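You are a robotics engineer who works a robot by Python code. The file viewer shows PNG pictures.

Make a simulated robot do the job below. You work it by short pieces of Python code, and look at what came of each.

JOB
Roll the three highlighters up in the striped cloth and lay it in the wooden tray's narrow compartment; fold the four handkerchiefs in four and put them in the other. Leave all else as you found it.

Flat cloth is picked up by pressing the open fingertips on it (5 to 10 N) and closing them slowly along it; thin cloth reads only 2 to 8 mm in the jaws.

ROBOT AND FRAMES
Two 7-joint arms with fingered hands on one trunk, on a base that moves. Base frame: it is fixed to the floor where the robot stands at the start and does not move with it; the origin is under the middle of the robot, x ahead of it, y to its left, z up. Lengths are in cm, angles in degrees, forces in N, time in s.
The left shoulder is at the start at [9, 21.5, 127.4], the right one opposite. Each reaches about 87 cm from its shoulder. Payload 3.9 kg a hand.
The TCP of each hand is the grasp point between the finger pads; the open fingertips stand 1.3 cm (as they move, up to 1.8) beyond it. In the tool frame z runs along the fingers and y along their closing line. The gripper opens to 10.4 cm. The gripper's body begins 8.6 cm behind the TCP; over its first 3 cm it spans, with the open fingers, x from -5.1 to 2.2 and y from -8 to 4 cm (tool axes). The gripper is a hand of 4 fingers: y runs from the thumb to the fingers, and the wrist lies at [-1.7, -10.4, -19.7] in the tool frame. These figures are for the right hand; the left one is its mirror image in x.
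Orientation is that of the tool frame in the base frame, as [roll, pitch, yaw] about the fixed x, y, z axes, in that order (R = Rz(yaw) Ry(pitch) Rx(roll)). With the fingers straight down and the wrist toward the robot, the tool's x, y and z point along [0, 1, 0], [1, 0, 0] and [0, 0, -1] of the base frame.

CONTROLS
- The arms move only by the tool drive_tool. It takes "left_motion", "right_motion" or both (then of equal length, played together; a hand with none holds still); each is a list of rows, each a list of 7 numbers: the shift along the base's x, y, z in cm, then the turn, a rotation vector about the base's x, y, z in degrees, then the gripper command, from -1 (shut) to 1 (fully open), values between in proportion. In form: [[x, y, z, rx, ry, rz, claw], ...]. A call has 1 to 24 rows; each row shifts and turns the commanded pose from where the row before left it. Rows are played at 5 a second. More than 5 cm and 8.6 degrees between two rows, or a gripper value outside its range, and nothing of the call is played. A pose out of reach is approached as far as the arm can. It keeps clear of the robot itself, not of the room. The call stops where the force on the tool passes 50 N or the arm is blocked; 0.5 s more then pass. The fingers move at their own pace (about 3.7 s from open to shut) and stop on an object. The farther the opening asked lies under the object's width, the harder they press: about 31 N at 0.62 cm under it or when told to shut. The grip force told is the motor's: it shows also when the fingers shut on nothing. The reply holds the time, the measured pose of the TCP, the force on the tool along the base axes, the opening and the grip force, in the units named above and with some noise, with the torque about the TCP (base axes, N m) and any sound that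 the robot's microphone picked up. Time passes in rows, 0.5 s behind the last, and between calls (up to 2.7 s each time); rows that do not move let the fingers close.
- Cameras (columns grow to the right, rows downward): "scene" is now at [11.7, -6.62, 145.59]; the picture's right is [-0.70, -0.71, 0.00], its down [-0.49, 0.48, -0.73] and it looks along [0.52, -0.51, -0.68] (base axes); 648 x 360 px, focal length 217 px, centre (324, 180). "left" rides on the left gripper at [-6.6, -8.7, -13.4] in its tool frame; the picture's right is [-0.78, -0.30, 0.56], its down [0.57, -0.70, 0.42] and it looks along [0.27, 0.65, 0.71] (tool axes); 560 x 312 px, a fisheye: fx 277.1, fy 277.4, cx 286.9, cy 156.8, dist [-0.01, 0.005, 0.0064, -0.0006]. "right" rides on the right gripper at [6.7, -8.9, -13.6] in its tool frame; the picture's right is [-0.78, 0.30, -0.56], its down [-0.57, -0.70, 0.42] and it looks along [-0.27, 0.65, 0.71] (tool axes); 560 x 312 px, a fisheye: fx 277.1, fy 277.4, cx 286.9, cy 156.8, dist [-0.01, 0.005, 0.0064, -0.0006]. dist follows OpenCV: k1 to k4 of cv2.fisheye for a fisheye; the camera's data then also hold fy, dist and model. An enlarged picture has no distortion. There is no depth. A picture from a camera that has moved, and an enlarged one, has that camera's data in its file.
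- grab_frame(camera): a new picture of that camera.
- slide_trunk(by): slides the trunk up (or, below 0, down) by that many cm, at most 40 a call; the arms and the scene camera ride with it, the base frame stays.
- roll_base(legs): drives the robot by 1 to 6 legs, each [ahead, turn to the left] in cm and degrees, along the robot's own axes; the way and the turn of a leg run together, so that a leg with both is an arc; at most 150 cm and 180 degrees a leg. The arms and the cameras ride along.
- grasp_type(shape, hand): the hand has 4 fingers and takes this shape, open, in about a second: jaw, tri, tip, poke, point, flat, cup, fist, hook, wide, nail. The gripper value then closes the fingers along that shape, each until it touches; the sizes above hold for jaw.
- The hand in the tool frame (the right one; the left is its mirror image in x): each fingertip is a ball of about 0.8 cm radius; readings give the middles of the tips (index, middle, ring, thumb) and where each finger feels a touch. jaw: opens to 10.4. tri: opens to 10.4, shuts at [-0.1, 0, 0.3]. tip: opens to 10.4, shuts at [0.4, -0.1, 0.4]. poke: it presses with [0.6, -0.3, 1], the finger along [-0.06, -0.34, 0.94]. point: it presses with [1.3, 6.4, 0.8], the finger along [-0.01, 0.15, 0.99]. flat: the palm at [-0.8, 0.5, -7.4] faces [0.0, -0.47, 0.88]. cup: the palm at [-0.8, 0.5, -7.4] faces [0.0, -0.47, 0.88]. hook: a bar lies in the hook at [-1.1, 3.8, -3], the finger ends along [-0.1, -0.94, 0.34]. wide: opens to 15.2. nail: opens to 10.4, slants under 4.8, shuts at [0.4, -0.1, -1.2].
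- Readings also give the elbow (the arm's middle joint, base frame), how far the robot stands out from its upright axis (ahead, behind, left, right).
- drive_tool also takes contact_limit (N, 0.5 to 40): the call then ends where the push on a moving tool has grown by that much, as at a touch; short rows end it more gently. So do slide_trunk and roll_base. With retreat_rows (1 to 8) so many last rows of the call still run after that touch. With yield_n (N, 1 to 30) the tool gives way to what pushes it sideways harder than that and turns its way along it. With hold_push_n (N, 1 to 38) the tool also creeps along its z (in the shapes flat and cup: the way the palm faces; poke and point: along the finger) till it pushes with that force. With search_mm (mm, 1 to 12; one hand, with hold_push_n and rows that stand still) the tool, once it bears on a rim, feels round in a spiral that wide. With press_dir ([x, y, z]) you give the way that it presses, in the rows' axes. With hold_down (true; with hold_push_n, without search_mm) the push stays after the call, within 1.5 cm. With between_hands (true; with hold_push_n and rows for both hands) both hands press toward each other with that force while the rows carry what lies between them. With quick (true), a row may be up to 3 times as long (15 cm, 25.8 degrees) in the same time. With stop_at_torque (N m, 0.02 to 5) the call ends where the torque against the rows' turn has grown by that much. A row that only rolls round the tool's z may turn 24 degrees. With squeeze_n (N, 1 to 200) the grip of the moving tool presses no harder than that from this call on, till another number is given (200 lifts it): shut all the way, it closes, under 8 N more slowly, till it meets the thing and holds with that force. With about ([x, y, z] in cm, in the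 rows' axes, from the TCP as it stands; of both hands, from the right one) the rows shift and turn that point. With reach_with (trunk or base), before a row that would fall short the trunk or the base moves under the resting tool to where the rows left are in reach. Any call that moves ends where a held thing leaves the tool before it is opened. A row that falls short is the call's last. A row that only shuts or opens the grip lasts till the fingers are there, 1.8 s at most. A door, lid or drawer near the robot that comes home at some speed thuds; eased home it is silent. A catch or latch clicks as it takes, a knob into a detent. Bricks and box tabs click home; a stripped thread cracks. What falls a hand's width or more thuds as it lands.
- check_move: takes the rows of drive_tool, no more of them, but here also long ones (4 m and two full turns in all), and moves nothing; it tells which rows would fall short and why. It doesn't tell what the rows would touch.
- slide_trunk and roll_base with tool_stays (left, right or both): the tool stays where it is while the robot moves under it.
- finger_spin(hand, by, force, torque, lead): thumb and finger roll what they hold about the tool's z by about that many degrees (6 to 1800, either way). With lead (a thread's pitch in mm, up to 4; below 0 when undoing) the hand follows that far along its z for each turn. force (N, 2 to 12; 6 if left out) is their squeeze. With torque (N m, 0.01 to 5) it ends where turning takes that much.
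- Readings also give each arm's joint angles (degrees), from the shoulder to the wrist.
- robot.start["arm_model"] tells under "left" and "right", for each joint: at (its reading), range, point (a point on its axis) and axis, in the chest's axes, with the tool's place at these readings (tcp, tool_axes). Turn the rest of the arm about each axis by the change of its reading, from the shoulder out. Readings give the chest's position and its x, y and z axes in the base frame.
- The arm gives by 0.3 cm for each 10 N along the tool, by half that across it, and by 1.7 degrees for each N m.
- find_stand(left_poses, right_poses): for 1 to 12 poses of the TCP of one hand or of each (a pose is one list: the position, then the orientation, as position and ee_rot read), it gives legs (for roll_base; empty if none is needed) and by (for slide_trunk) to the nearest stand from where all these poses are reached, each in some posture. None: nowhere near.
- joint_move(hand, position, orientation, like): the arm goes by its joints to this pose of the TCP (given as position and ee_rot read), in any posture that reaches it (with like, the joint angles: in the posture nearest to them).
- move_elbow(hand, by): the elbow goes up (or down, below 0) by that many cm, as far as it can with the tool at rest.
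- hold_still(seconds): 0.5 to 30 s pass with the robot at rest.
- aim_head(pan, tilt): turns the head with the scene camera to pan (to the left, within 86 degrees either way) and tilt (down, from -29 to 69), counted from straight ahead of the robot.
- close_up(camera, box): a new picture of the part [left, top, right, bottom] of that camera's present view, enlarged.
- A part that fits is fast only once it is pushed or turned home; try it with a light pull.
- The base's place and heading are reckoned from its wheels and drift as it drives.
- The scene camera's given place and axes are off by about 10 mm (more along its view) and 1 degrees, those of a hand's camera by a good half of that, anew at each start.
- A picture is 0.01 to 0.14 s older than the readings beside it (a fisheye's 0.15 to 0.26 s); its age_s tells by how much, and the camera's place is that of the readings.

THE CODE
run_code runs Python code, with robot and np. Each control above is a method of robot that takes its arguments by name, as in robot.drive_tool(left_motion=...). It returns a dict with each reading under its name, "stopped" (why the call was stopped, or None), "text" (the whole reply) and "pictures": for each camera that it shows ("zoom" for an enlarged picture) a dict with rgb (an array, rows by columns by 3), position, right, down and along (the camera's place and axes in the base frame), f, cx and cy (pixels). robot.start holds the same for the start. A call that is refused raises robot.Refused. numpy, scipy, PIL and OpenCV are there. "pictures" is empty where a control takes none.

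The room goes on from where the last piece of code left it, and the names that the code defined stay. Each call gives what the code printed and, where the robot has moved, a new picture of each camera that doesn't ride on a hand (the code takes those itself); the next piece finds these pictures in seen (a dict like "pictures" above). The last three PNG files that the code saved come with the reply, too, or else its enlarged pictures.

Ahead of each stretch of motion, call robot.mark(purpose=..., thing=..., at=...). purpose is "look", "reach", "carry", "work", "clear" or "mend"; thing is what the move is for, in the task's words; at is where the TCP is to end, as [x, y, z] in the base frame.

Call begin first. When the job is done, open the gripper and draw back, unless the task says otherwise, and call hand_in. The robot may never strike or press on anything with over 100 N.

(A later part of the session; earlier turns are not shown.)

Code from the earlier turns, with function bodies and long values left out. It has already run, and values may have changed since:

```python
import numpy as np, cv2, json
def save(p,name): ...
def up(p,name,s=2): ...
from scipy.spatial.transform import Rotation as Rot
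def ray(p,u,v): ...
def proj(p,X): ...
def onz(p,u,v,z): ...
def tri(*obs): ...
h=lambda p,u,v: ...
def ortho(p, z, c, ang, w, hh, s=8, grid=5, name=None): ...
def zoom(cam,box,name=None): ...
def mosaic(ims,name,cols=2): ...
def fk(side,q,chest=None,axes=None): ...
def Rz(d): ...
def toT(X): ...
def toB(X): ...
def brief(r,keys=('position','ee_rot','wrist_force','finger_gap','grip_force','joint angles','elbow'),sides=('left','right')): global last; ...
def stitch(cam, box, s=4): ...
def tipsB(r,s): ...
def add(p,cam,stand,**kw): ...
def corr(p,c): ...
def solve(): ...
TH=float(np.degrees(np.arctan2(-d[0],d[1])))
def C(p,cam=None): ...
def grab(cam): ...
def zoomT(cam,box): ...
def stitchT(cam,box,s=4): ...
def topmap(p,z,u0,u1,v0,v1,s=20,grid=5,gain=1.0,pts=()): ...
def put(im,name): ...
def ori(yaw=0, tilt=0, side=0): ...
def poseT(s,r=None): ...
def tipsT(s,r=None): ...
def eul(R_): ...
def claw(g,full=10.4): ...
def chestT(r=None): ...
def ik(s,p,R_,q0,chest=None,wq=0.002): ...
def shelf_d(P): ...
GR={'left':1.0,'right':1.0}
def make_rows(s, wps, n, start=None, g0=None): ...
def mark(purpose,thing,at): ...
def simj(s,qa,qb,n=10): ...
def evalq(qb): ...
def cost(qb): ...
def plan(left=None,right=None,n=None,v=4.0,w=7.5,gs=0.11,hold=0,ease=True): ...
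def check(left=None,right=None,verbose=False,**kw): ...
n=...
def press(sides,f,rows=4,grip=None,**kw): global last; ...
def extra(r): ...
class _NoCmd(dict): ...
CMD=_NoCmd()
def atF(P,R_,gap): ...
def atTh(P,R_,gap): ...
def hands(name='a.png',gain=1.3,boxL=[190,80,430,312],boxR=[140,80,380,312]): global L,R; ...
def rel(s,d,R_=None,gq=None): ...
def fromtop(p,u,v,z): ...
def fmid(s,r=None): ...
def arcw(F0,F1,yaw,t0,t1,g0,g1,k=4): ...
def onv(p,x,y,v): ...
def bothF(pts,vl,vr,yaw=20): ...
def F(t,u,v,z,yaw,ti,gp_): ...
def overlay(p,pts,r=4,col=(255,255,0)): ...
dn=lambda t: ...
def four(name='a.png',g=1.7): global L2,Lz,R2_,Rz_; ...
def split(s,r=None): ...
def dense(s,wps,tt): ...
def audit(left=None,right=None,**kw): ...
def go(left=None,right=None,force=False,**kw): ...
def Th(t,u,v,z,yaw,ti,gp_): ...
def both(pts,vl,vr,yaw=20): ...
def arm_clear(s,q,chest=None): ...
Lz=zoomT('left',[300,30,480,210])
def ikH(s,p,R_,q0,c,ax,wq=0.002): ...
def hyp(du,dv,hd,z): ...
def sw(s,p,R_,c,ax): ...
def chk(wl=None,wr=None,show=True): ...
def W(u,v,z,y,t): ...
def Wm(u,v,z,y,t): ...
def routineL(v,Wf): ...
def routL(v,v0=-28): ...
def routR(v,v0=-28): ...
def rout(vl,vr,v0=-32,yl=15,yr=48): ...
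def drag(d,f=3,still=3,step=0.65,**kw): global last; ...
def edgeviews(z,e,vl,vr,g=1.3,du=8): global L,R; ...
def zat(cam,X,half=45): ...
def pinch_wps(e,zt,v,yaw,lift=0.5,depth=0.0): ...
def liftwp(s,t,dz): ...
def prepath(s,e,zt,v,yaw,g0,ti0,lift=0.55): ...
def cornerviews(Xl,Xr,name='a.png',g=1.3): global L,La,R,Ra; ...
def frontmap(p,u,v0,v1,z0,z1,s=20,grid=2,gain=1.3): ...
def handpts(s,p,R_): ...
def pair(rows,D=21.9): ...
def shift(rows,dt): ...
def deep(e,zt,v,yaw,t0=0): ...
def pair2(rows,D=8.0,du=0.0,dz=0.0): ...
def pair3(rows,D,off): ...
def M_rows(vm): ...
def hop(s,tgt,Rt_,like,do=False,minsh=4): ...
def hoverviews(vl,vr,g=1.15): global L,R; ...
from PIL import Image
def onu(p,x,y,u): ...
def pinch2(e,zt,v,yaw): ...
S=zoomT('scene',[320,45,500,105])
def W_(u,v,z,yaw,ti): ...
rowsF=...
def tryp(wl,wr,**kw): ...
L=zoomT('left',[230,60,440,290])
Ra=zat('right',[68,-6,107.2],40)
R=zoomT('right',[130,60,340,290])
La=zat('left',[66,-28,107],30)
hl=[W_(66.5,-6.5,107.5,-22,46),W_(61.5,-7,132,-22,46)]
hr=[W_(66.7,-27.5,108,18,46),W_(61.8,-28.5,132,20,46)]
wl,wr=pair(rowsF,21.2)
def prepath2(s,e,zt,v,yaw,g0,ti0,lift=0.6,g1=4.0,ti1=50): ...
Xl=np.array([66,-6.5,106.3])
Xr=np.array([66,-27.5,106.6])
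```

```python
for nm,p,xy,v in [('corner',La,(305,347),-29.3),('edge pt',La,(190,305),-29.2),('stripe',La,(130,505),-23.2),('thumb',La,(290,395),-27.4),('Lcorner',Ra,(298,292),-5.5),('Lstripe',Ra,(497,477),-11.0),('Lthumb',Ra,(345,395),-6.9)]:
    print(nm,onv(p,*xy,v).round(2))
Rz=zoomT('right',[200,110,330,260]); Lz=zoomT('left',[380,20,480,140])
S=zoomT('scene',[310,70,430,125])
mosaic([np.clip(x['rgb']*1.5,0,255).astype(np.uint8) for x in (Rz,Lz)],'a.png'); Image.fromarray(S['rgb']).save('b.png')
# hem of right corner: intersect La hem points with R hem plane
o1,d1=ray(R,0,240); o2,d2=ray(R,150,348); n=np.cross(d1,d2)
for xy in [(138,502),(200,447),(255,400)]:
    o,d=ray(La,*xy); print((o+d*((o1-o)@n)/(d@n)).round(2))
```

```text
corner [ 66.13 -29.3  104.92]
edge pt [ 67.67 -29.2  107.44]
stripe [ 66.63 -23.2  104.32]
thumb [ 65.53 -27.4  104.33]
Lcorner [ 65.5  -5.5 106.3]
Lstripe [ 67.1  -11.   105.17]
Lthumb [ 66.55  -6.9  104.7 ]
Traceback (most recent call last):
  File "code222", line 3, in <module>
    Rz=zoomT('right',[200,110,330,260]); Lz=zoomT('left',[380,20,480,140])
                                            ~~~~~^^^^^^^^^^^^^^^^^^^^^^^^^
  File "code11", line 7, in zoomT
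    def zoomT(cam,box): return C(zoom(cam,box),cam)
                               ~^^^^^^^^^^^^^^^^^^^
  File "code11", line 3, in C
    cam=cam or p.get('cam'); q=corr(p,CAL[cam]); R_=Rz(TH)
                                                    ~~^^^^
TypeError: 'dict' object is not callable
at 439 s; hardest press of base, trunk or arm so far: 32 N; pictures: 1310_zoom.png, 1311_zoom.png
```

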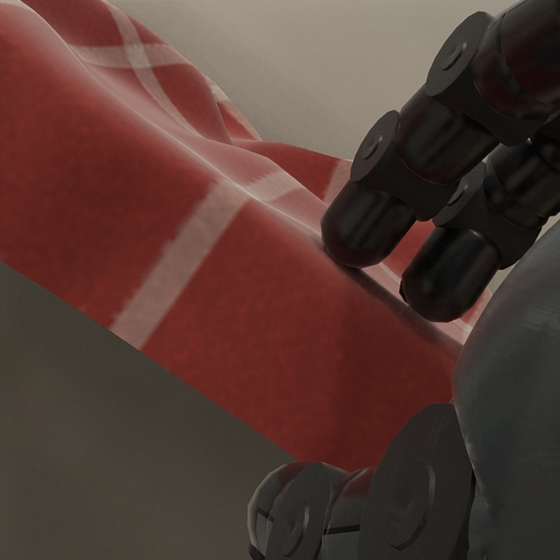

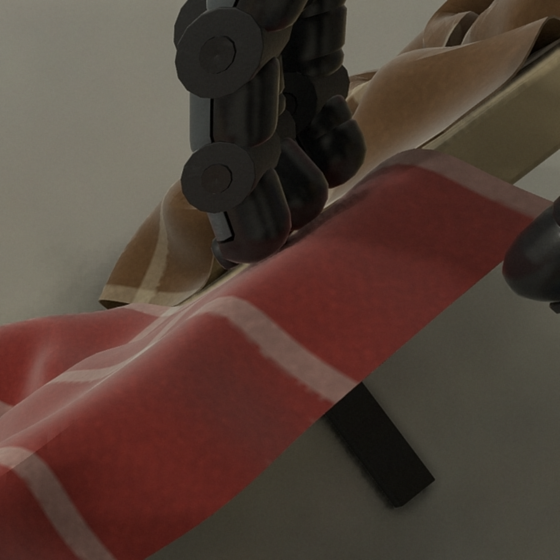

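```python
def Rz(a): return Rot.from_euler('z',a,degrees=True).as_matrix()
print(TH, toT(last['left_position']), poseT('left')[0], ori(-22,50).round(2).tolist(), poseT('left')[1].round(2).tolist())
assert np.allclose(poseT('left')[0],[66.74,-7.44,106.35],atol=.05) and np.allclose(ori(-22,50),poseT('left')[1],atol=.03)
p_=grab('left'); print(p_['position'],L['position']); assert np.allclose(p_['position'],L['position'],atol=.2)
wl=[Th(1,65.6,-6.9,104.4,-22,50,3.9),Th(2,66.3,-6.9,104.6,-22,50,3.8),Th(3,66.2,-6.9,105.5,-22,47,2.8)]
wr=[Th(1,65.15,-27.6,103.55,18,55,5.4),Th(2,66.7,-27.6,103.6,18,55,5.3),Th(3,66.2,-27.6,105.2,18,52,3.7)]
r=go(wl,wr,n=10)
print(tipsT('left').round(2).tolist(),tipsT('right').round(2).tolist())
cornerviews(Xl,Xr)
```

```text
-22.005532976382923 [ 66.74  -7.44 106.35] [ 66.74  -7.44 106.35] [[0.37, 0.6, 0.71], [0.93, -0.24, -0.29], [0.0, 0.77, -0.64]] [[0.37, 0.6, 0.71], [0.93, -0.24, -0.28], [0.0, 0.76, -0.65]]
[ 48.21  -6.38 108.48] [ 48.21  -6.38 108.48]
left rows 10 / 10 err [ 0.08  0.02 -0.04] rot err [-0.2  -0.24  0.11]
right rows 10 / 10 err [-0.07 -0.11 -0.04] rot err [0.1  0.03 0.01]
t 441.5 stopped: None | base [0.05, -10.4, -22.0] chest [0.17, -10.4, 111.35]
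  left T [ 67.51  -7.38 107.3 ] F [-0.39 -0.37  0.1 ] gap 2.92 grip 0.1 rot [132.7, 0.1, 46.1] elbowT [ 32.3   30.85 101.09] q [47.3, 50.7, -48.2, 120.3, -1.1, -50.2, 69.5]
  right T [ 67.5  -27.26 107.46] F [ 0.46  0.19 -0.3 ] gap 3.66 grip 0.1 rot [128.0, -0.1, 86.0] elbowT [ 22.4  -58.04 119.61] q [81.5, 94.6, -95.1, 120.3, -36.1, -30.3, 135.7]
  >> ["left joints allow a turn about the tool's z of: [60.0, -110.0]", "right joints allow a turn about the tool's z of: [120.0, -10.0]", 'hardest press of base, trunk or arm so far: 32 N', 'stops so far: 1']
[[68.85, -8.93, 108.66], [69.6, -7.11, 108.7], [70.02, -5.09, 108.88], [66.18, -6.87, 105.28]] [[69.03, -25.75, 109.19], [69.72, -27.72, 109.32], [70.06, -29.81, 109.44], [66.2, -27.76, 105.21]]
at 442 s; hardest press of base, trunk or arm so far: 32 N; pictures: scene, a.png
```

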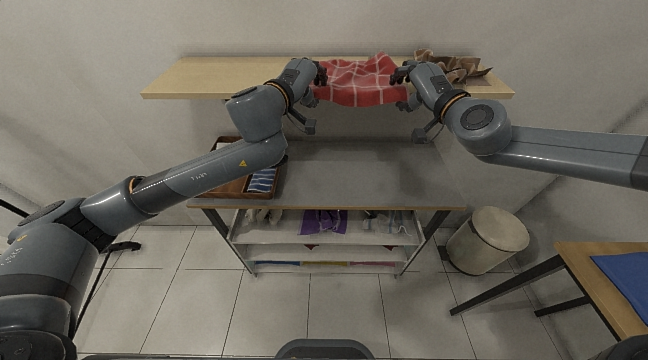

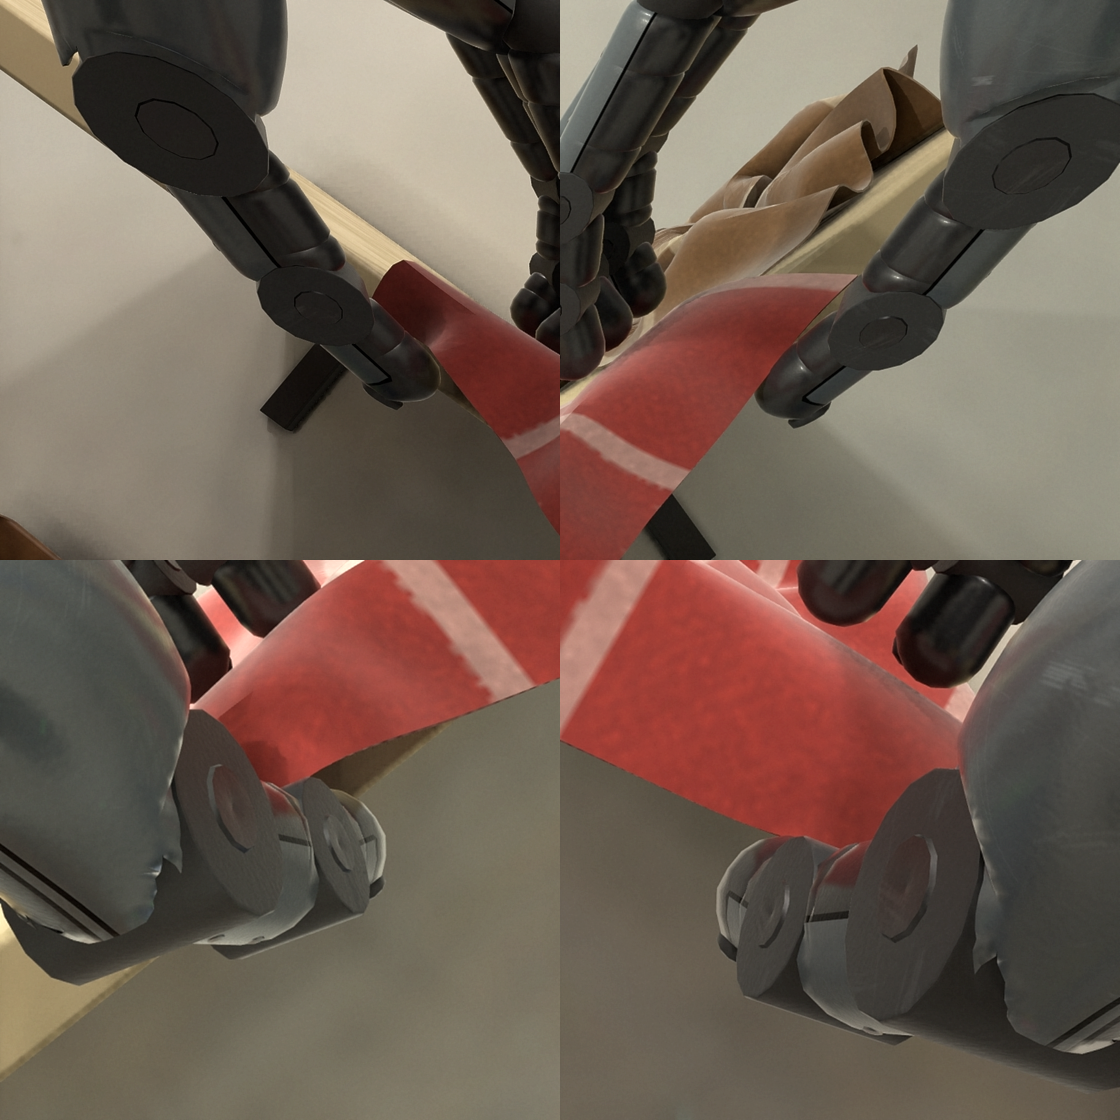

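```python
wl=[Th(1,66.25,-6.85,106.6,-22,44,1.5),Th(2,66.25,-6.85,107.45,-22,42,0)]
wr=[Th(1,66.05,-27.7,106.6,18,46,1.8),Th(2,65.95,-27.7,107.7,18,42,0)]
r=go(wl,wr,n=9,hold=2,squeeze_n=15)
print(tipsT('left').round(2).tolist(),tipsT('right').round(2).tolist())
cornerviews(poseT('left')[0],poseT('right')[0])
```

```text
left rows 11 / 11 err [ 0.07 -0.1  -0.05] rot err [ 0.09 -0.04 -0.09]
right rows 11 / 11 err [ 0.13  0.12 -0.05] rot err [ 0.06 -0.51  0.11]
t 443.6 stopped: stopped in row 8 (right hand): the held thing left the tool; the commanded pose is now the measured one | base [0.05, -10.4, -22.0] chest [0.17, -10.39, 111.35]
  left T [ 66.74  -7.11 108.18] F [-0.43 -0.28  0.  ] gap 1.29 grip 6.3 rot [138.0, -0.1, 45.9] elbowT [ 33.02  31.23 103.61] q [51.8, 53.3, -48.1, 122.7, 10.3, -55.0, 65.8]
  right T [ 66.51 -27.44 108.43] F [ 0.56  0.22 -0.5 ] gap 0.85 grip 9.6 rot [137.5, 0.1, 86.1] elbowT [ 21.17 -57.98 121.4 ] q [92.1, 97.3, -101.2, 125.3, -9.6, -25.6, 113.7]
  >> ["left joints allow a turn about the tool's z of: [50.0, -80.0]", "right joints allow a turn about the tool's z of: [110.0, -20.0]", 'hardest press of base, trunk or arm so far: 32 N', 'stops so far: 1', 'stopped in row 8 (right hand): the held thing left the tool; the commanded pose is now the measured one']
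[[67.33, -8.21, 108.74], [68.21, -6.51, 108.84], [68.67, -4.59, 108.77], [66.21, -7.06, 107.57]] [[67.49, -26.24, 109.09], [67.88, -28.15, 108.91], [68.04, -30.08, 108.99], [65.78, -27.69, 107.3]]
at 445 s; hardest press of base, trunk or arm so far: 32 N; pictures: scene, a.png
```

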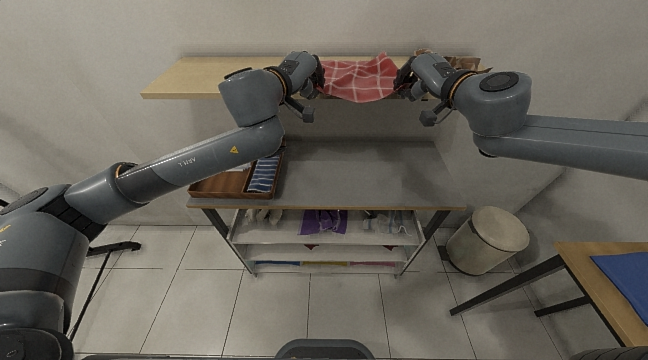

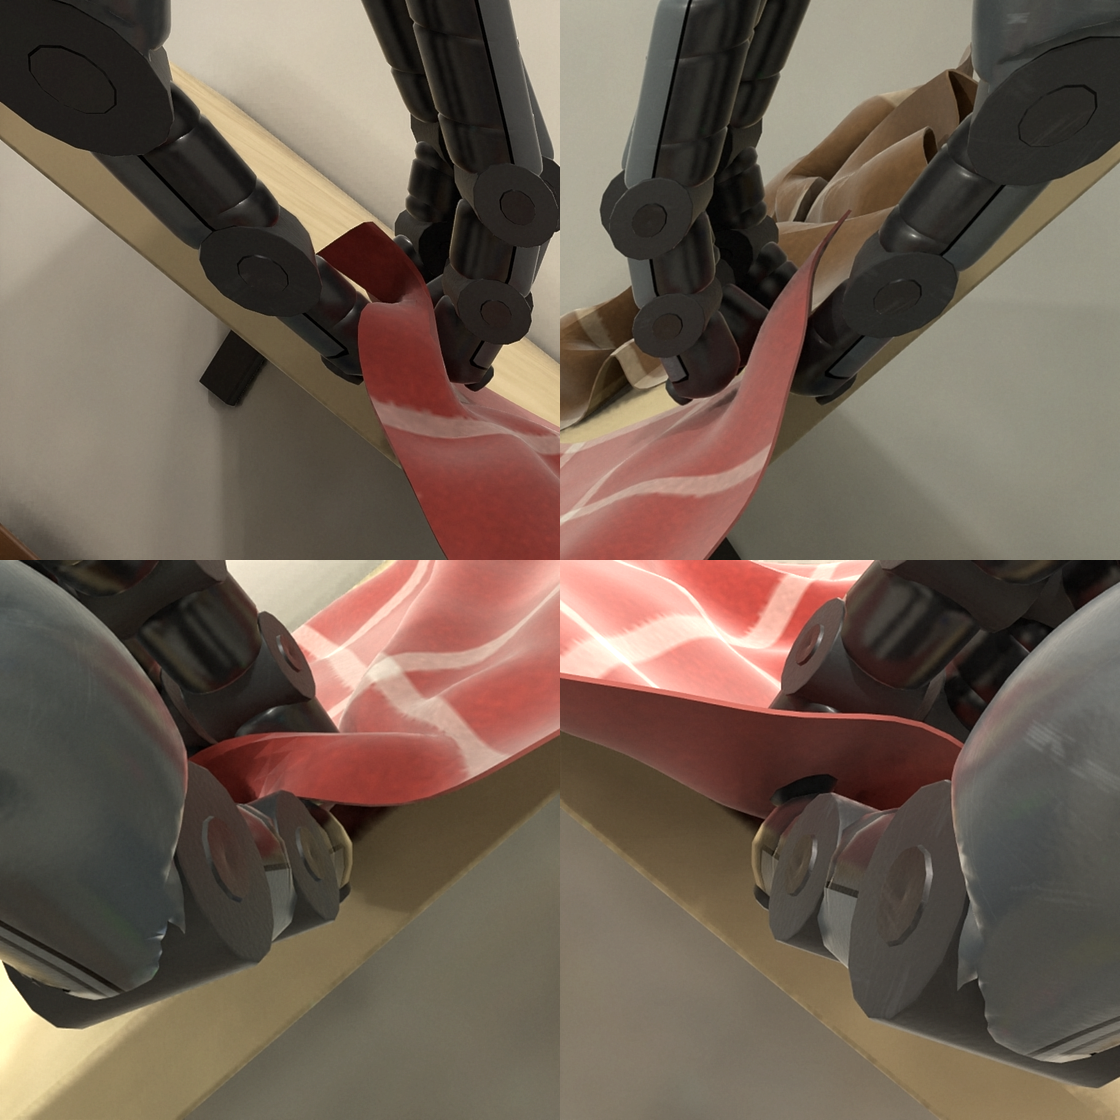

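```python
print(GR,CMD.keys())
r=robot.drive_tool(left_motion=[[0,0,0,0,0,0,-1]]*4,right_motion=[[0,0,0,0,0,0,-1]]*4,squeeze_n=15); brief(r); extra(r); CMD.clear()
print(tipsT('left').round(2).tolist(),tipsT('right').round(2).tolist())
cornerviews(poseT('left')[0],poseT('right')[0])
```

```text
{'left': -1.0, 'right': -1.0} dict_keys([])
t 446.2 stopped: None | base [0.05, -10.4, -22.0] chest [0.17, -10.39, 111.35]
  left T [ 66.75  -7.12 108.17] F [-0.44 -0.5   0.  ] gap 0.52 grip 6.7 rot [138.1, -0.2, 45.9] elbowT [ 33.02  31.23 103.61] q [51.9, 53.3, -48.1, 122.7, 10.3, -55.1, 65.8]
  right T [ 66.52 -27.44 108.42] F [ 0.54  0.54 -0.2 ] gap 0.15 grip 14.9 rot [137.4, 0.2, 86.0] elbowT [ 21.27 -57.95 121.41] q [92.1, 97.3, -101.2, 125.3, -9.7, -25.6, 113.7]
  >> ['left_mean force: [-0.59, -0.24, -0.11]', 'right_mean force: [0.63, 0.17, -0.26]', 'hardest press of base, trunk or arm so far: 32 N', 'stops so far: 1']
[[67.26, -8.22, 108.48], [67.87, -6.47, 108.53], [68.17, -4.49, 108.52], [66.4, -6.93, 107.78]] [[67.12, -26.48, 108.7], [67.45, -28.34, 108.66], [67.69, -30.19, 108.58], [66.42, -27.46, 108.18]]
at 446 s; hardest press of base, trunk or arm so far: 32 N; pictures: scene, a.png
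```

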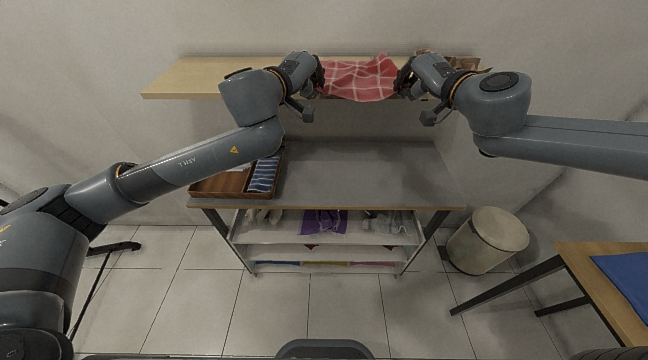

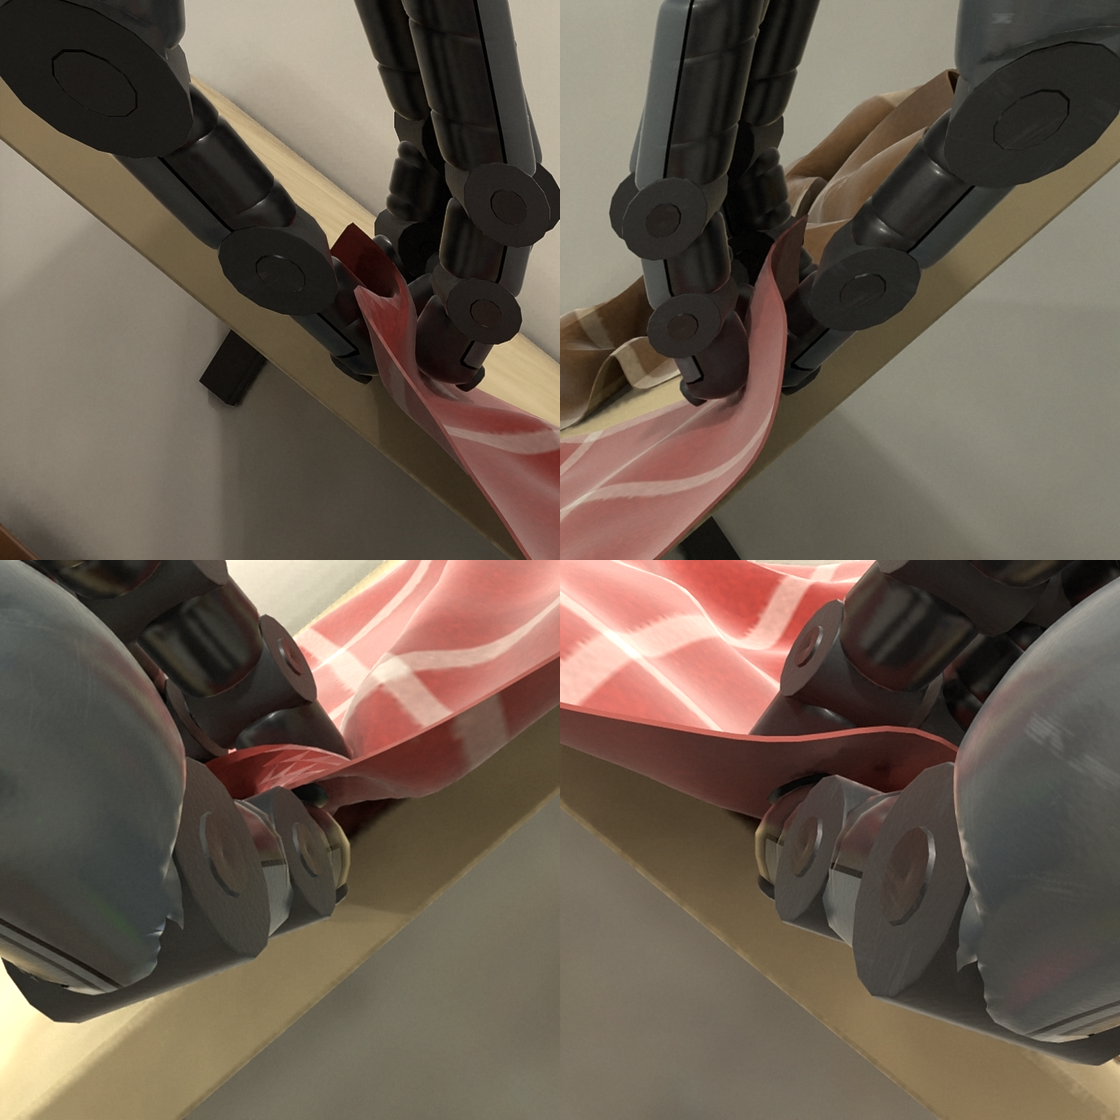

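```python
mark('carry','red handkerchief',[61.5,-9,132])
wl,wr=pair([(1,65.3,-7.1,113,0,-22,44,18,44),(3,61.5,-9,132,0,-22,46,20,46)],20.4)
r=go(wl,wr,v=3)
ONSHELF=False
S=grab('scene'); L=grab('left'); R=grab('right')
Ra=zat('right',poseT('left')[0]); La=zat('left',poseT('right')[0])
mosaic([np.clip(x['rgb']*1.3,0,255).astype(np.uint8) for x in (Ra,La,L,R)],'a.png')
```

```text
left rows 10 / 10 err [ 0.02 -0.01 -0.02] rot err [0.11 0.28 0.01]
right rows 10 / 10 err [ 0.06 -0.02  0.03] rot err [-0.13  0.06  0.01]
t 448.7 stopped: None | base [0.05, -10.4, -22.0] chest [0.18, -10.38, 111.24]
  left T [ 61.52  -9.01 131.98] F [-0.17 -0.39  0.1 ] gap 0.52 grip 6.9 rot [134.3, 0.0, 46.0] elbowT [ 37.4   27.53 116.39] q [81.7, 53.1, -36.9, 119.8, 39.4, -73.7, 58.7]
  right T [ 61.86 -29.42 132.43] F [ 0.61  0.36 -0.3 ] gap 0.11 grip 14.8 rot [134.1, 0.1, 88.0] elbowT [ 16.33 -57.78 124.79] q [122.5, 105.3, -90.7, 126.5, 67.6, -33.3, 54.9]
  >> ["left joints allow a turn about the tool's z of: [220.0, -110.0]", "right joints allow a turn about the tool's z of: [130.0, -10.0]", 'hardest press of base, trunk or arm so far: 32 N', 'stops so far: 1']
at 450 s; hardest press of base, trunk or arm so far: 32 N; pictures: scene, a.png
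```

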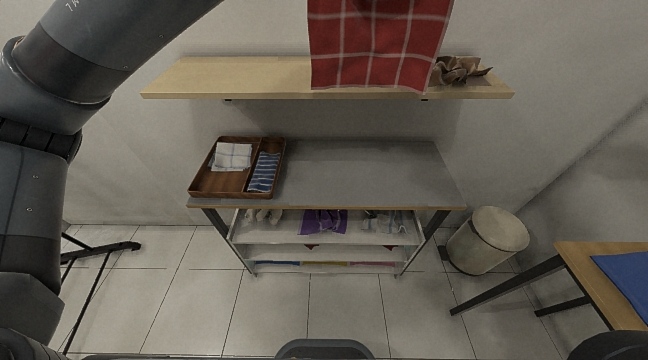

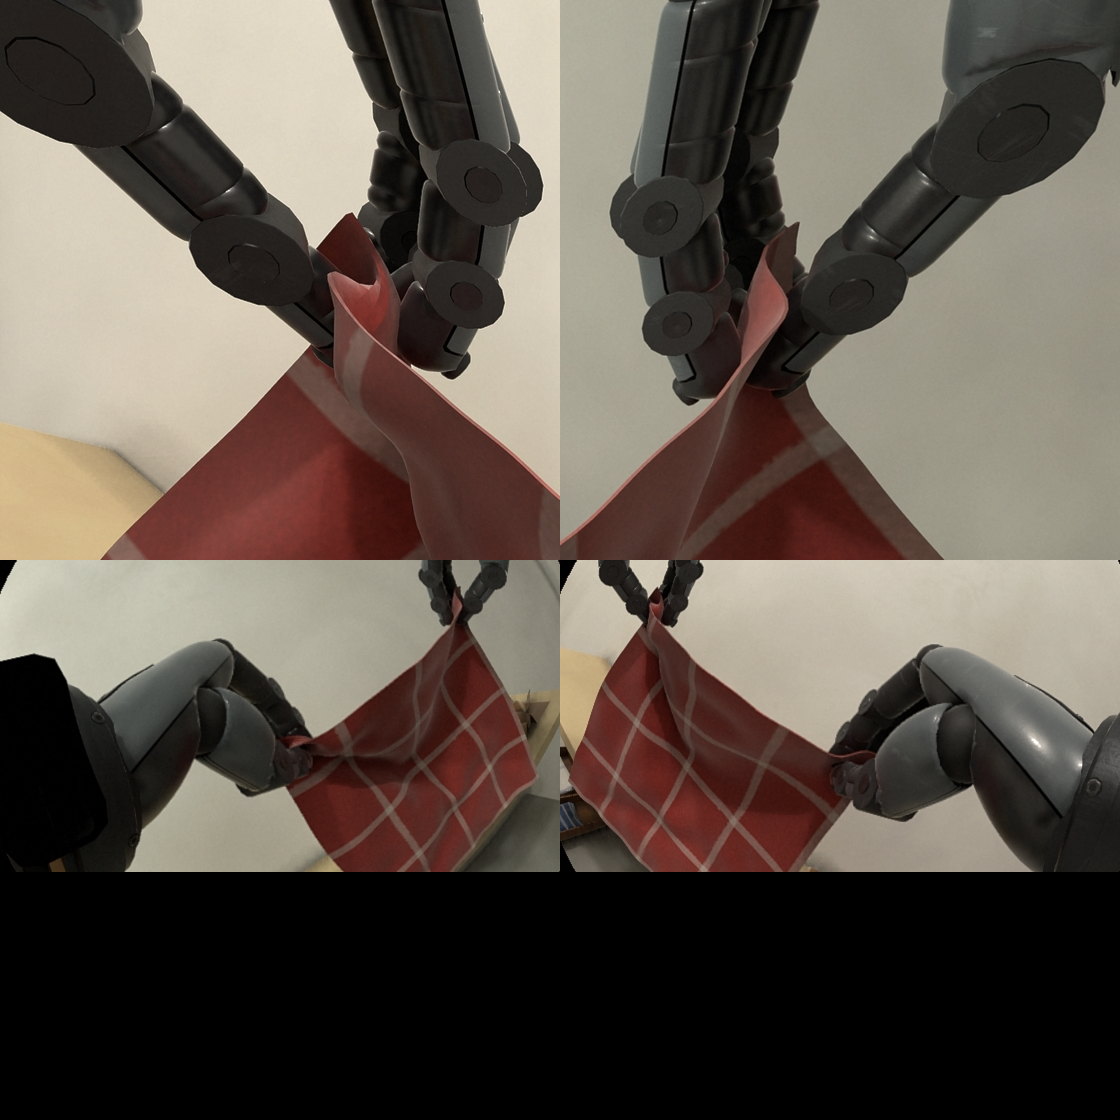

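```python
mosaic([frontmap(p,62.3,-36,-2,104,136,s=13,gain=1.5) for p in (S,L,R)],'a.png',3)
La2=zoomT('left',[380,10,540,200]); Ra2=zoomT('right',[10,10,170,200])
mosaic([np.clip(x['rgb']*1.5,0,255).astype(np.uint8) for x in (Ra2,La2)],'b.png')
```

```text
at 451 s; hardest press of base, trunk or arm so far: 32 N; pictures: a.png, b.png
```

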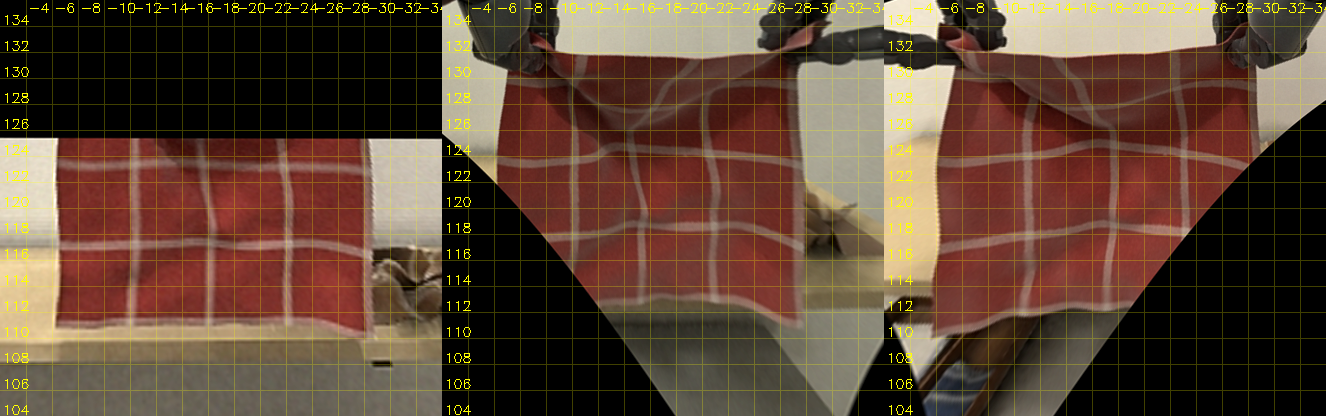

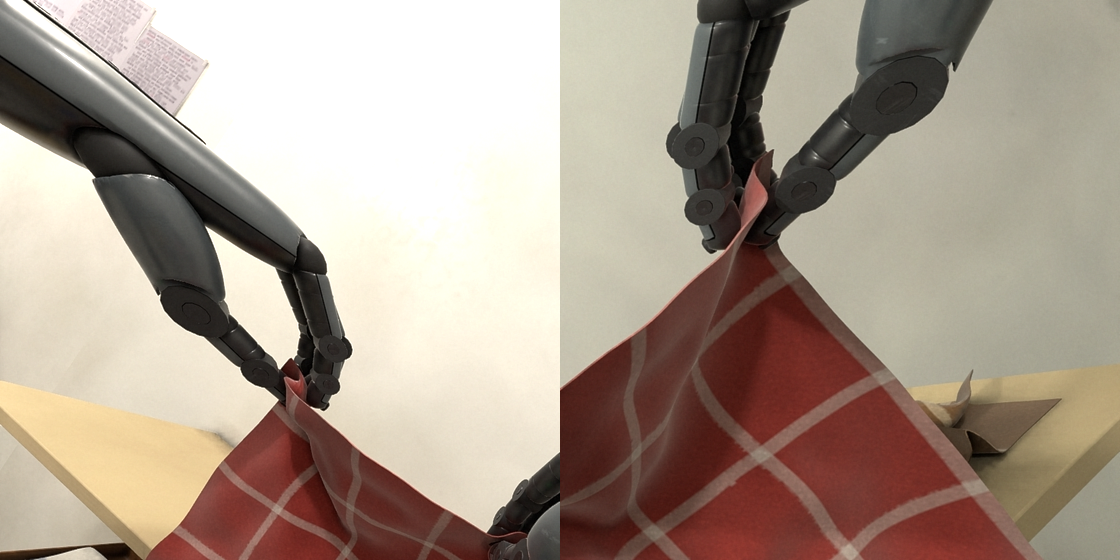

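```python
U=56.3
rows=[(1,59,-18,123,0,-20,47,23,54),(2,56.3,-28,107,2,-15,48,28,70),(2.5,U,-33,99.3,12,-12,50,32,78),(3,U,-33,97.7,35,-7,50,38,80),(3.5,U,-32,97.5,60,-2,50,44,80),(4,U,-30,97.4,86,3,50,48,80)]
wl,wr=pair(rows,20.2)
tryp(wl,wr,v=3.6,w=6.5)
out,paths=plan(wl,wr,v=3.6,w=6.5); q=np.array(last['right_joint angles'])
for p,R_ in list(zip(*paths['right']))[::1]:
    q,e=ik('right',p,R_,q)
    c_=arm_clear('right',q)
print(q.round(0),c_)
```

```text
OK
[  84.   56. -129.   73.   94.   81.   20.] (10.297809680059803, array([ 36.99, -47.94, 113.85]), array([ 63.83, -48.27,  90.93]))
at 451 s; hardest press of base, trunk or arm so far: 32 N; pictures: scene
```

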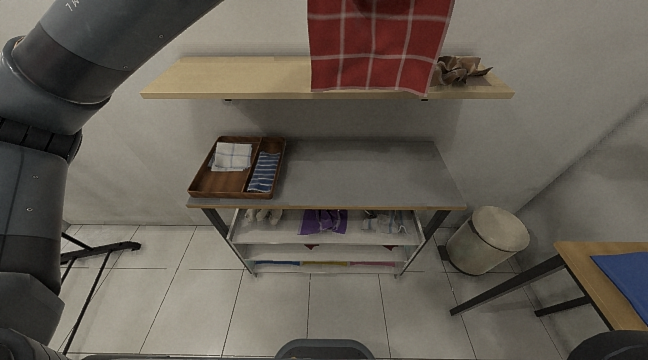

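```python
mark('carry','red handkerchief',[U,-30,97.4])
r=go(wl,wr,v=3.6,w=6.5)
S=zoomT('scene',[260,100,440,250]); 
L=grab('left'); R=grab('right')
mosaic([np.clip(x['rgb']*1.5,0,255).astype(np.uint8) for x in (L,R)],'a.png'); Image.fromarray(S['rgb']).save('b.png')
```

```text
left rows 21 / 21 err [-0.01 -0.03 -0.01] rot err [-0.18 -0.31 -0.19]
right rows 21 / 21 err [-0.11  0.03 -0.06] rot err [ 0.07 -0.07 -0.09]
t 455.7 stopped: None | base [0.05, -10.4, -22.0] chest [0.15, -10.41, 111.09]
  left T [ 56.29 -30.03  97.39] F [ 0.78 -0.33  0.  ] gap 0.52 grip 6.6 rot [129.7, 0.2, 70.8] elbowT [ 39.11   4.89 102.41] q [73.9, 2.5, -86.7, 90.4, -14.3, -105.5, 100.7]
  right T [ 76.64 -31.38  97.74] F [-0.76  0.02 -0.6 ] gap 0.11 grip 15.0 rot [99.9, 0.0, 115.9] elbowT [ 35.28 -50.23 111.6 ] q [76.6, 60.4, -114.9, 74.2, 84.3, 74.5, 19.9]
  >> ["left joints allow a turn about the tool's z of: [180.0, -30.0]", "right joints allow a turn about the tool's z of: [70.0, -360.0]", 'hardest press of base, trunk or arm so far: 32 N', 'stops so far: 1']
at 456 s; hardest press of base, trunk or arm so far: 32 N; pictures: scene, a.png, b.png
```

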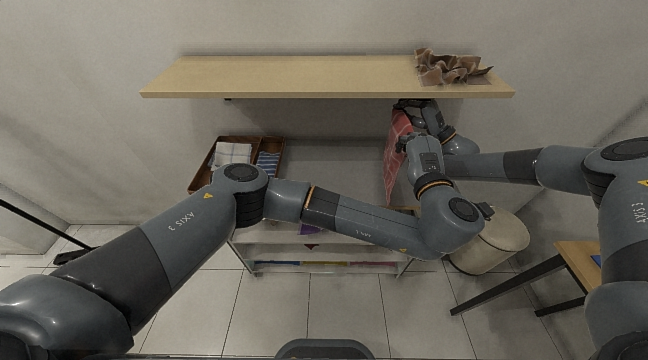

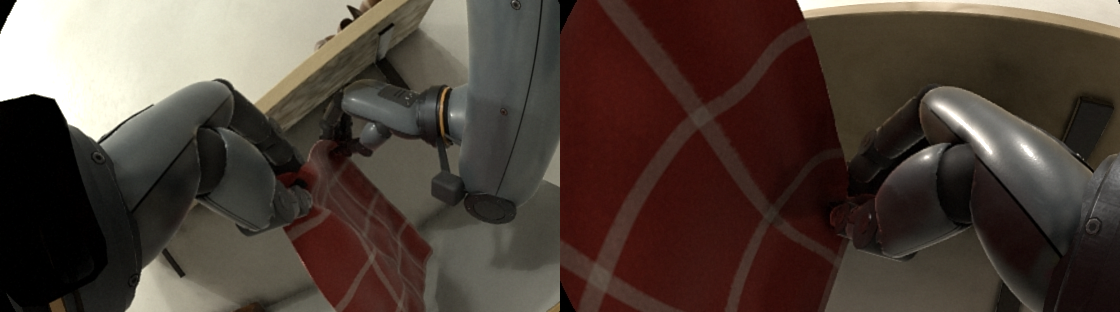

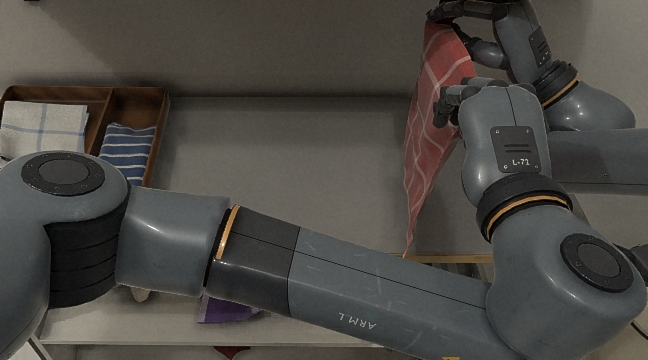

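```python
print('near corner',onz(S,404,262,75.8).round(1),'far',onz(S,404,135,75.8).round(1))
print('far corner L',onz(L,430,250,75.8).round(1))
Lz=zoomT('left',[270,120,500,312]); S2=zoomT('scene',[365,150,415,220])
mosaic([np.clip(Lz['rgb']*1.8,0,255).astype(np.uint8),np.clip(S2['rgb']*1.5,0,255).astype(np.uint8)],'a.png')
U=56.6
rows=[(.5,U,-26,94.0,90,6,48,50,73),(1.5,U,-15,86.0,90,11,44,50,57),(2.5,U,-4,80.8,90,15,40,50,45),(3.5,U,-11,82,90,15,37,52,40),(4.5,57.5,-20,77,90,15,27,58,27)]
wl,wr=pair(rows,20.2); tryp(wl,wr,v=2.6,w=6)
out,paths=plan(wl,wr,v=2.6,w=6); q=np.array(last['right_joint angles'])
for p,R_ in list(zip(*paths['right']))[::2]:
    q,e=ik('right',p,R_,q); c_=arm_clear('right',q); print(p.round(0),q.round(0),round(c_[0],1),c_[1].round(0))
```

```text
near corner [ 54.9 -27.4  75.8] far [ 79.4 -31.4  75.8]
far corner L [ 78.1 -33.9  75.8]
OK
[ 77. -31.  98.] [  77.   60. -115.   74.   84.   75.   20.] 10.4 [ 35. -50. 112.]
[ 77. -28.  96.] [  78.   58. -116.   74.   84.   71.   19.] 10.7 [ 36. -49. 111.]
[ 77. -24.  93.] [  79.   55. -116.   77.   85.   64.   16.] 11.3 [ 37. -48. 112.]
[ 77. -20.  90.] [  80.   52. -116.   78.   88.   57.   12.] 12.2 [ 38. -46. 111.]
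[ 77. -16.  87.] [  80.   48. -116.   78.   92.   50.    8.] 12.9 [ 39. -45. 111.]
[ 77. -12.  85.] [  81.   42. -115.   77.   97.   44.    3.] 13.1 [ 40. -42. 110.]
[77. -7. 83.] [  82.   36. -114.   74.  102.   38.   -1.] 12.9 [ 41. -39. 110.]
[77. -5. 82.] [  84.   33. -114.   73.  106.   30.   -2.] 11.9 [ 41. -38. 110.]
[ 77. -10.  82.] [  86.   39. -119.   76.   97.   31.    8.] 10.7 [ 41. -40. 112.]
[ 77. -15.  81.] [  89.   40. -129.   72.   85.   35.   24.] 9.7 [ 41. -40. 113.]
[ 78. -19.  78.] [  87.   35. -139.   60.   75.   41.   40.] 10.1 [ 41. -39. 112.]
at 458 s; hardest press of base, trunk or arm so far: 32 N; pictures: scene, a.png
```

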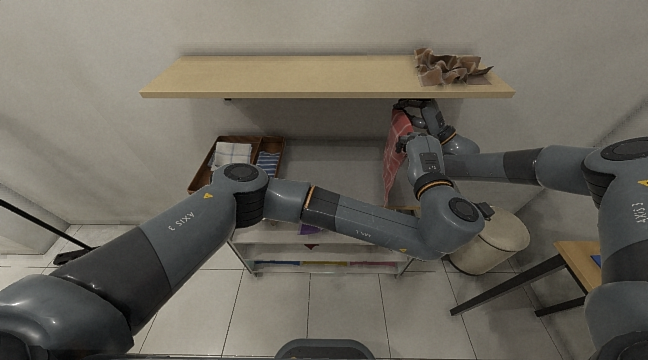

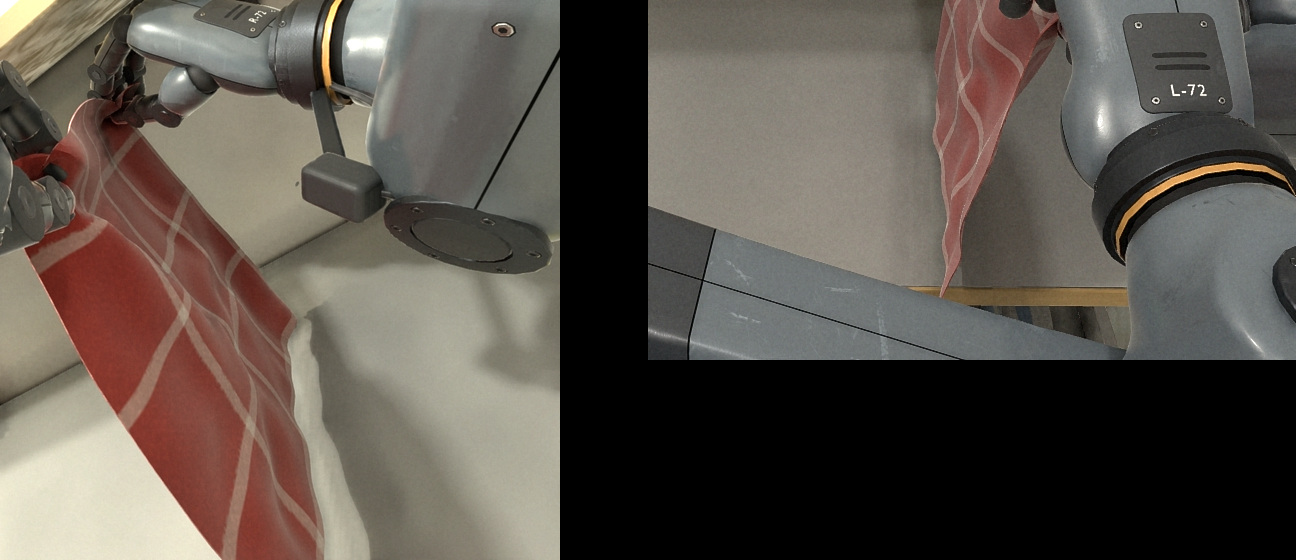

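```python
U=56.5
rows=[(.5,U,-25.5,95.0,90,6,48,50,73),(1.5,U,-14.5,86.8,90,11,44,50,57),(2.5,U,-3.5,80.8,90,15,40,50,45)]
wl,wr=pair(rows,20.3)
mark('work','red handkerchief',[U,-3.5,80.8])
r=go(wl,wr,v=2.6,w=6)
S=zoomT('scene',[280,135,410,230]); 
L=zoomT('left',[330,40,560,280]); Lf=grab('left'); R=grab('right')
La=zat('left',poseT('right')[0])
mosaic([np.clip(x['rgb']*1.6,0,255).astype(np.uint8) for x in (La,L,Lf,R)],'a.png')
mosaic([topmap(S,74.4,50,84,-28,2,s=21,grid=2,gain=1.6),topmap(L,74.4,50,84,-28,2,s=21,grid=2,gain=1.8)],'c.png')
```

```text
left rows 14 / 14 err [-0.04  0.02  0.09] rot err [ 0.19  0.05 -0.09]
right rows 14 / 14 err [ 0.07 -0.04  0.05] rot err [-0.17  0.27  0.01]
t 461.7 stopped: None | base [0.05, -10.4, -22.0] chest [0.16, -10.39, 111.71]
  left T [56.46 -3.48 80.89] F [-0.3  -0.34  0.1 ] gap 0.41 grip 6.4 rot [140.0, -0.2, 82.9] elbowT [34.02 26.05 98.42] q [51.9, 40.4, -96.7, 113.2, -22.6, -102.0, 116.0]
  right T [77.17 -3.54 81.25] F [ 0.22  0.52 -0.6 ] gap 0.07 grip 14.8 rot [135.3, -0.1, 118.0] elbowT [ 41.5 -36.5 109.2] q [81.0, 30.4, -111.0, 69.8, 106.0, 30.6, -3.9]
  >> ["left joints allow a turn about the tool's z of: [130.0, -70.0]", "right joints allow a turn about the tool's z of: [30.0, -50.0]", 'hardest press of base, trunk or arm so far: 32 N', 'stops so far: 1']
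at 462 s; hardest press of base, trunk or arm so far: 32 N; pictures: scene, a.png, c.png
```

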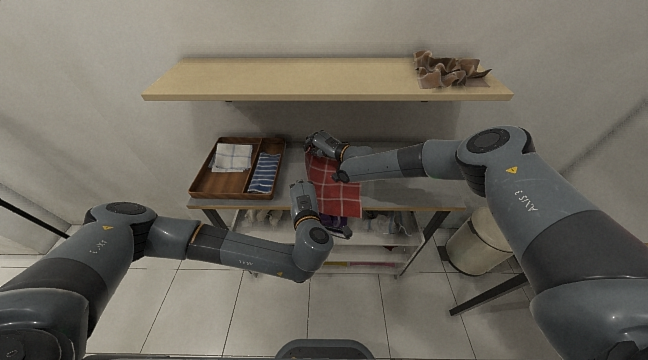

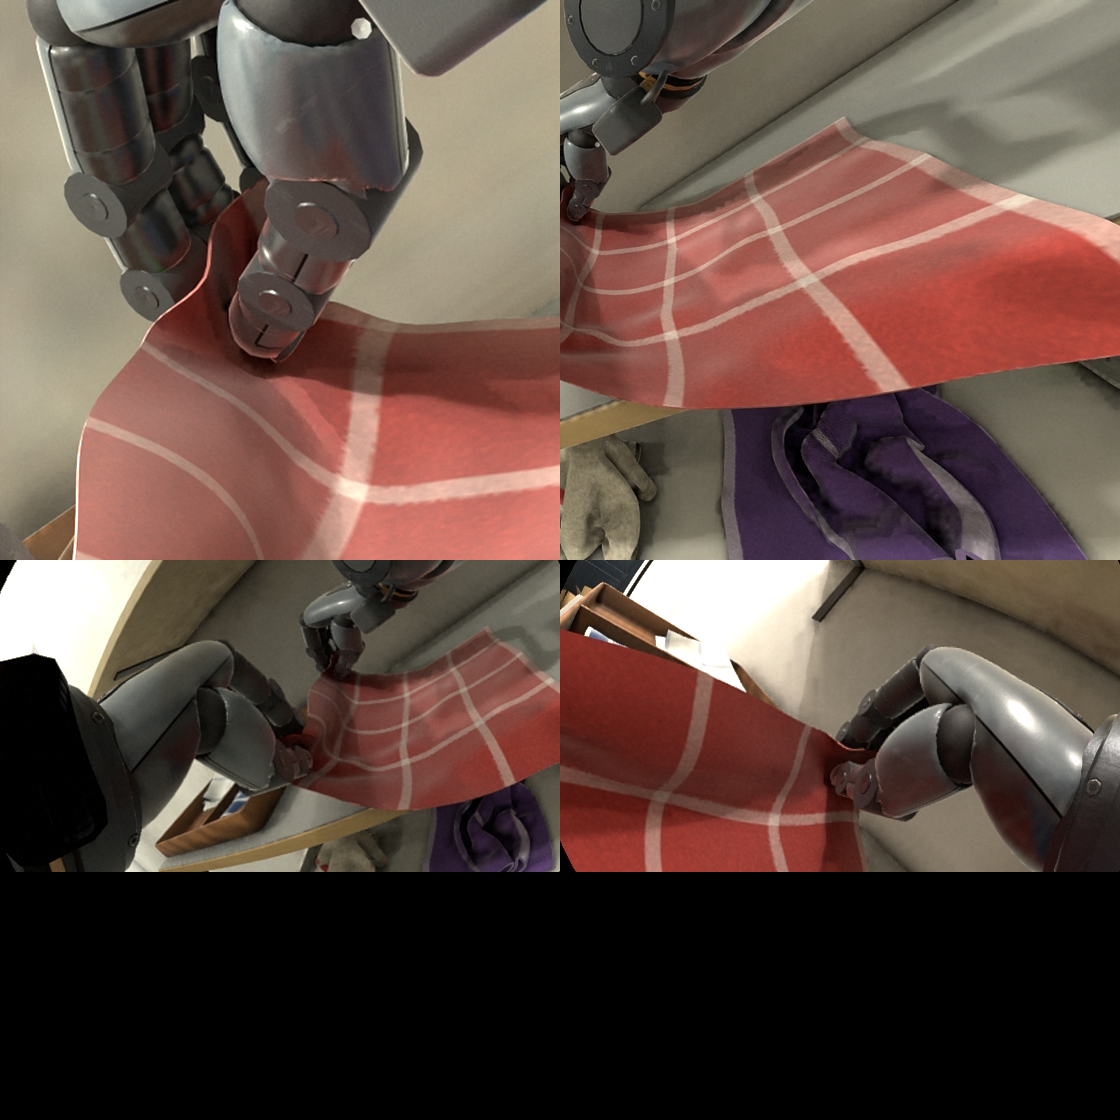

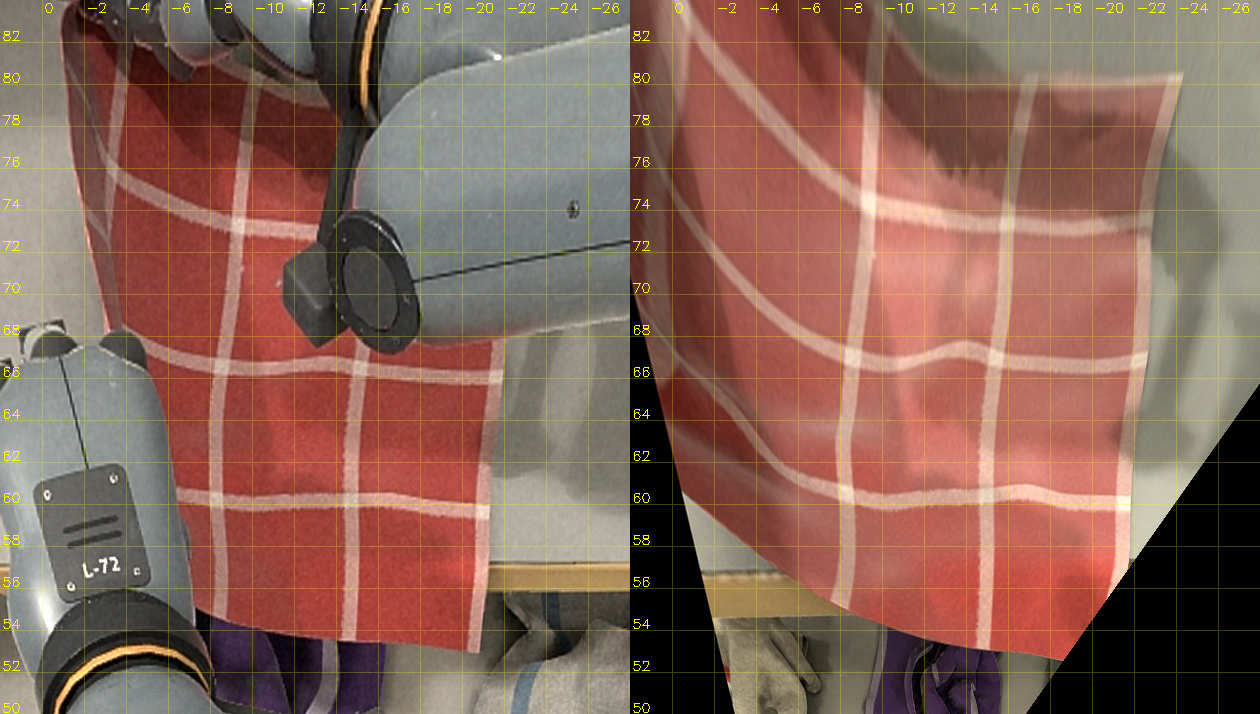

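```python
U=57.9
rows=[(1,57.0,-15,88,90,11,44,50,57),(2,U,-25,96.3,91,6,48,50,73),(2.3,U,-27,96.9,92,6,48,50,75)]
wl,wr=pair(rows,20.3)
mark('mend','red handkerchief',[U,-27,96.9])
r=go(wl,wr,v=3.0,w=6,quiet=True)
rows=[(.5,U,-23.3,94.6,94,6,48,50,72),(1.5,U,-14,87.0,94.5,11,44,50,57),(2.5,U,-4.0,80.8,94.5,15,40,50,45)]
wl,wr=pair(rows,20.3)
mark('work','red handkerchief',[U,-4,80.8])
r=go(wl,wr,v=2.6,w=6)
S=zoomT('scene',[280,135,410,230]); 
L=zoomT('left',[330,40,560,280]); Lf=grab('left'); R=grab('right')
La=zat('left',poseT('right')[0]); Lp=zat('left',poseT('left')[0],60)
mosaic([np.clip(x['rgb']*1.6,0,255).astype(np.uint8) for x in (Lp,L,Lf,R)],'a.png')
mosaic([topmap(S,74.4,50,84,-28,2,s=21,grid=2,gain=1.6),topmap(L,74.4,50,84,-28,2,s=21,grid=2,gain=1.8)],'c.png')
```

```text
>> ["left joints allow a turn about the tool's z of: [190.0, -30.0]", "right joints allow a turn about the tool's z of: [50.0, -100.0]", 'hardest press of base, trunk or arm so far: 32 N', 'stops so far: 1']
left rows 13 / 13 err [-0.08  0.08  0.02] rot err [-0.39 -0.1  -0.29]
right rows 13 / 13 err [0.02 0.12 0.07] rot err [-0.14 -0.01  0.21]
t 468.0 stopped: None | base [0.05, -10.4, -22.0] chest [0.16, -10.39, 111.73]
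  left T [57.82 -3.92 80.82] F [-0.28 -0.65  0.3 ] gap 0.07 grip 6.6 rot [140.0, 0.4, 82.7] elbowT [34.39 25.67 98.58] q [52.6, 39.6, -96.0, 110.9, -21.8, -100.0, 116.4]
  right T [78.45 -2.29 81.27] F [ 0.43 -0.26 -0.3 ] gap 0.07 grip 15.2 rot [135.1, 0.1, 118.2] elbowT [ 41.68 -34.51 108.51] q [80.8, 26.2, -112.0, 63.5, 103.4, 30.6, 0.8]
  >> ["left joints allow a turn about the tool's z of: [130.0, -50.0]", "right joints allow a turn about the tool's z of: [30.0, -40.0]", 'hardest press of base, trunk or arm so far: 32 N', 'stops so far: 1']
at 468 s; hardest press of base, trunk or arm so far: 32 N; pictures: scene, a.png, c.png
```

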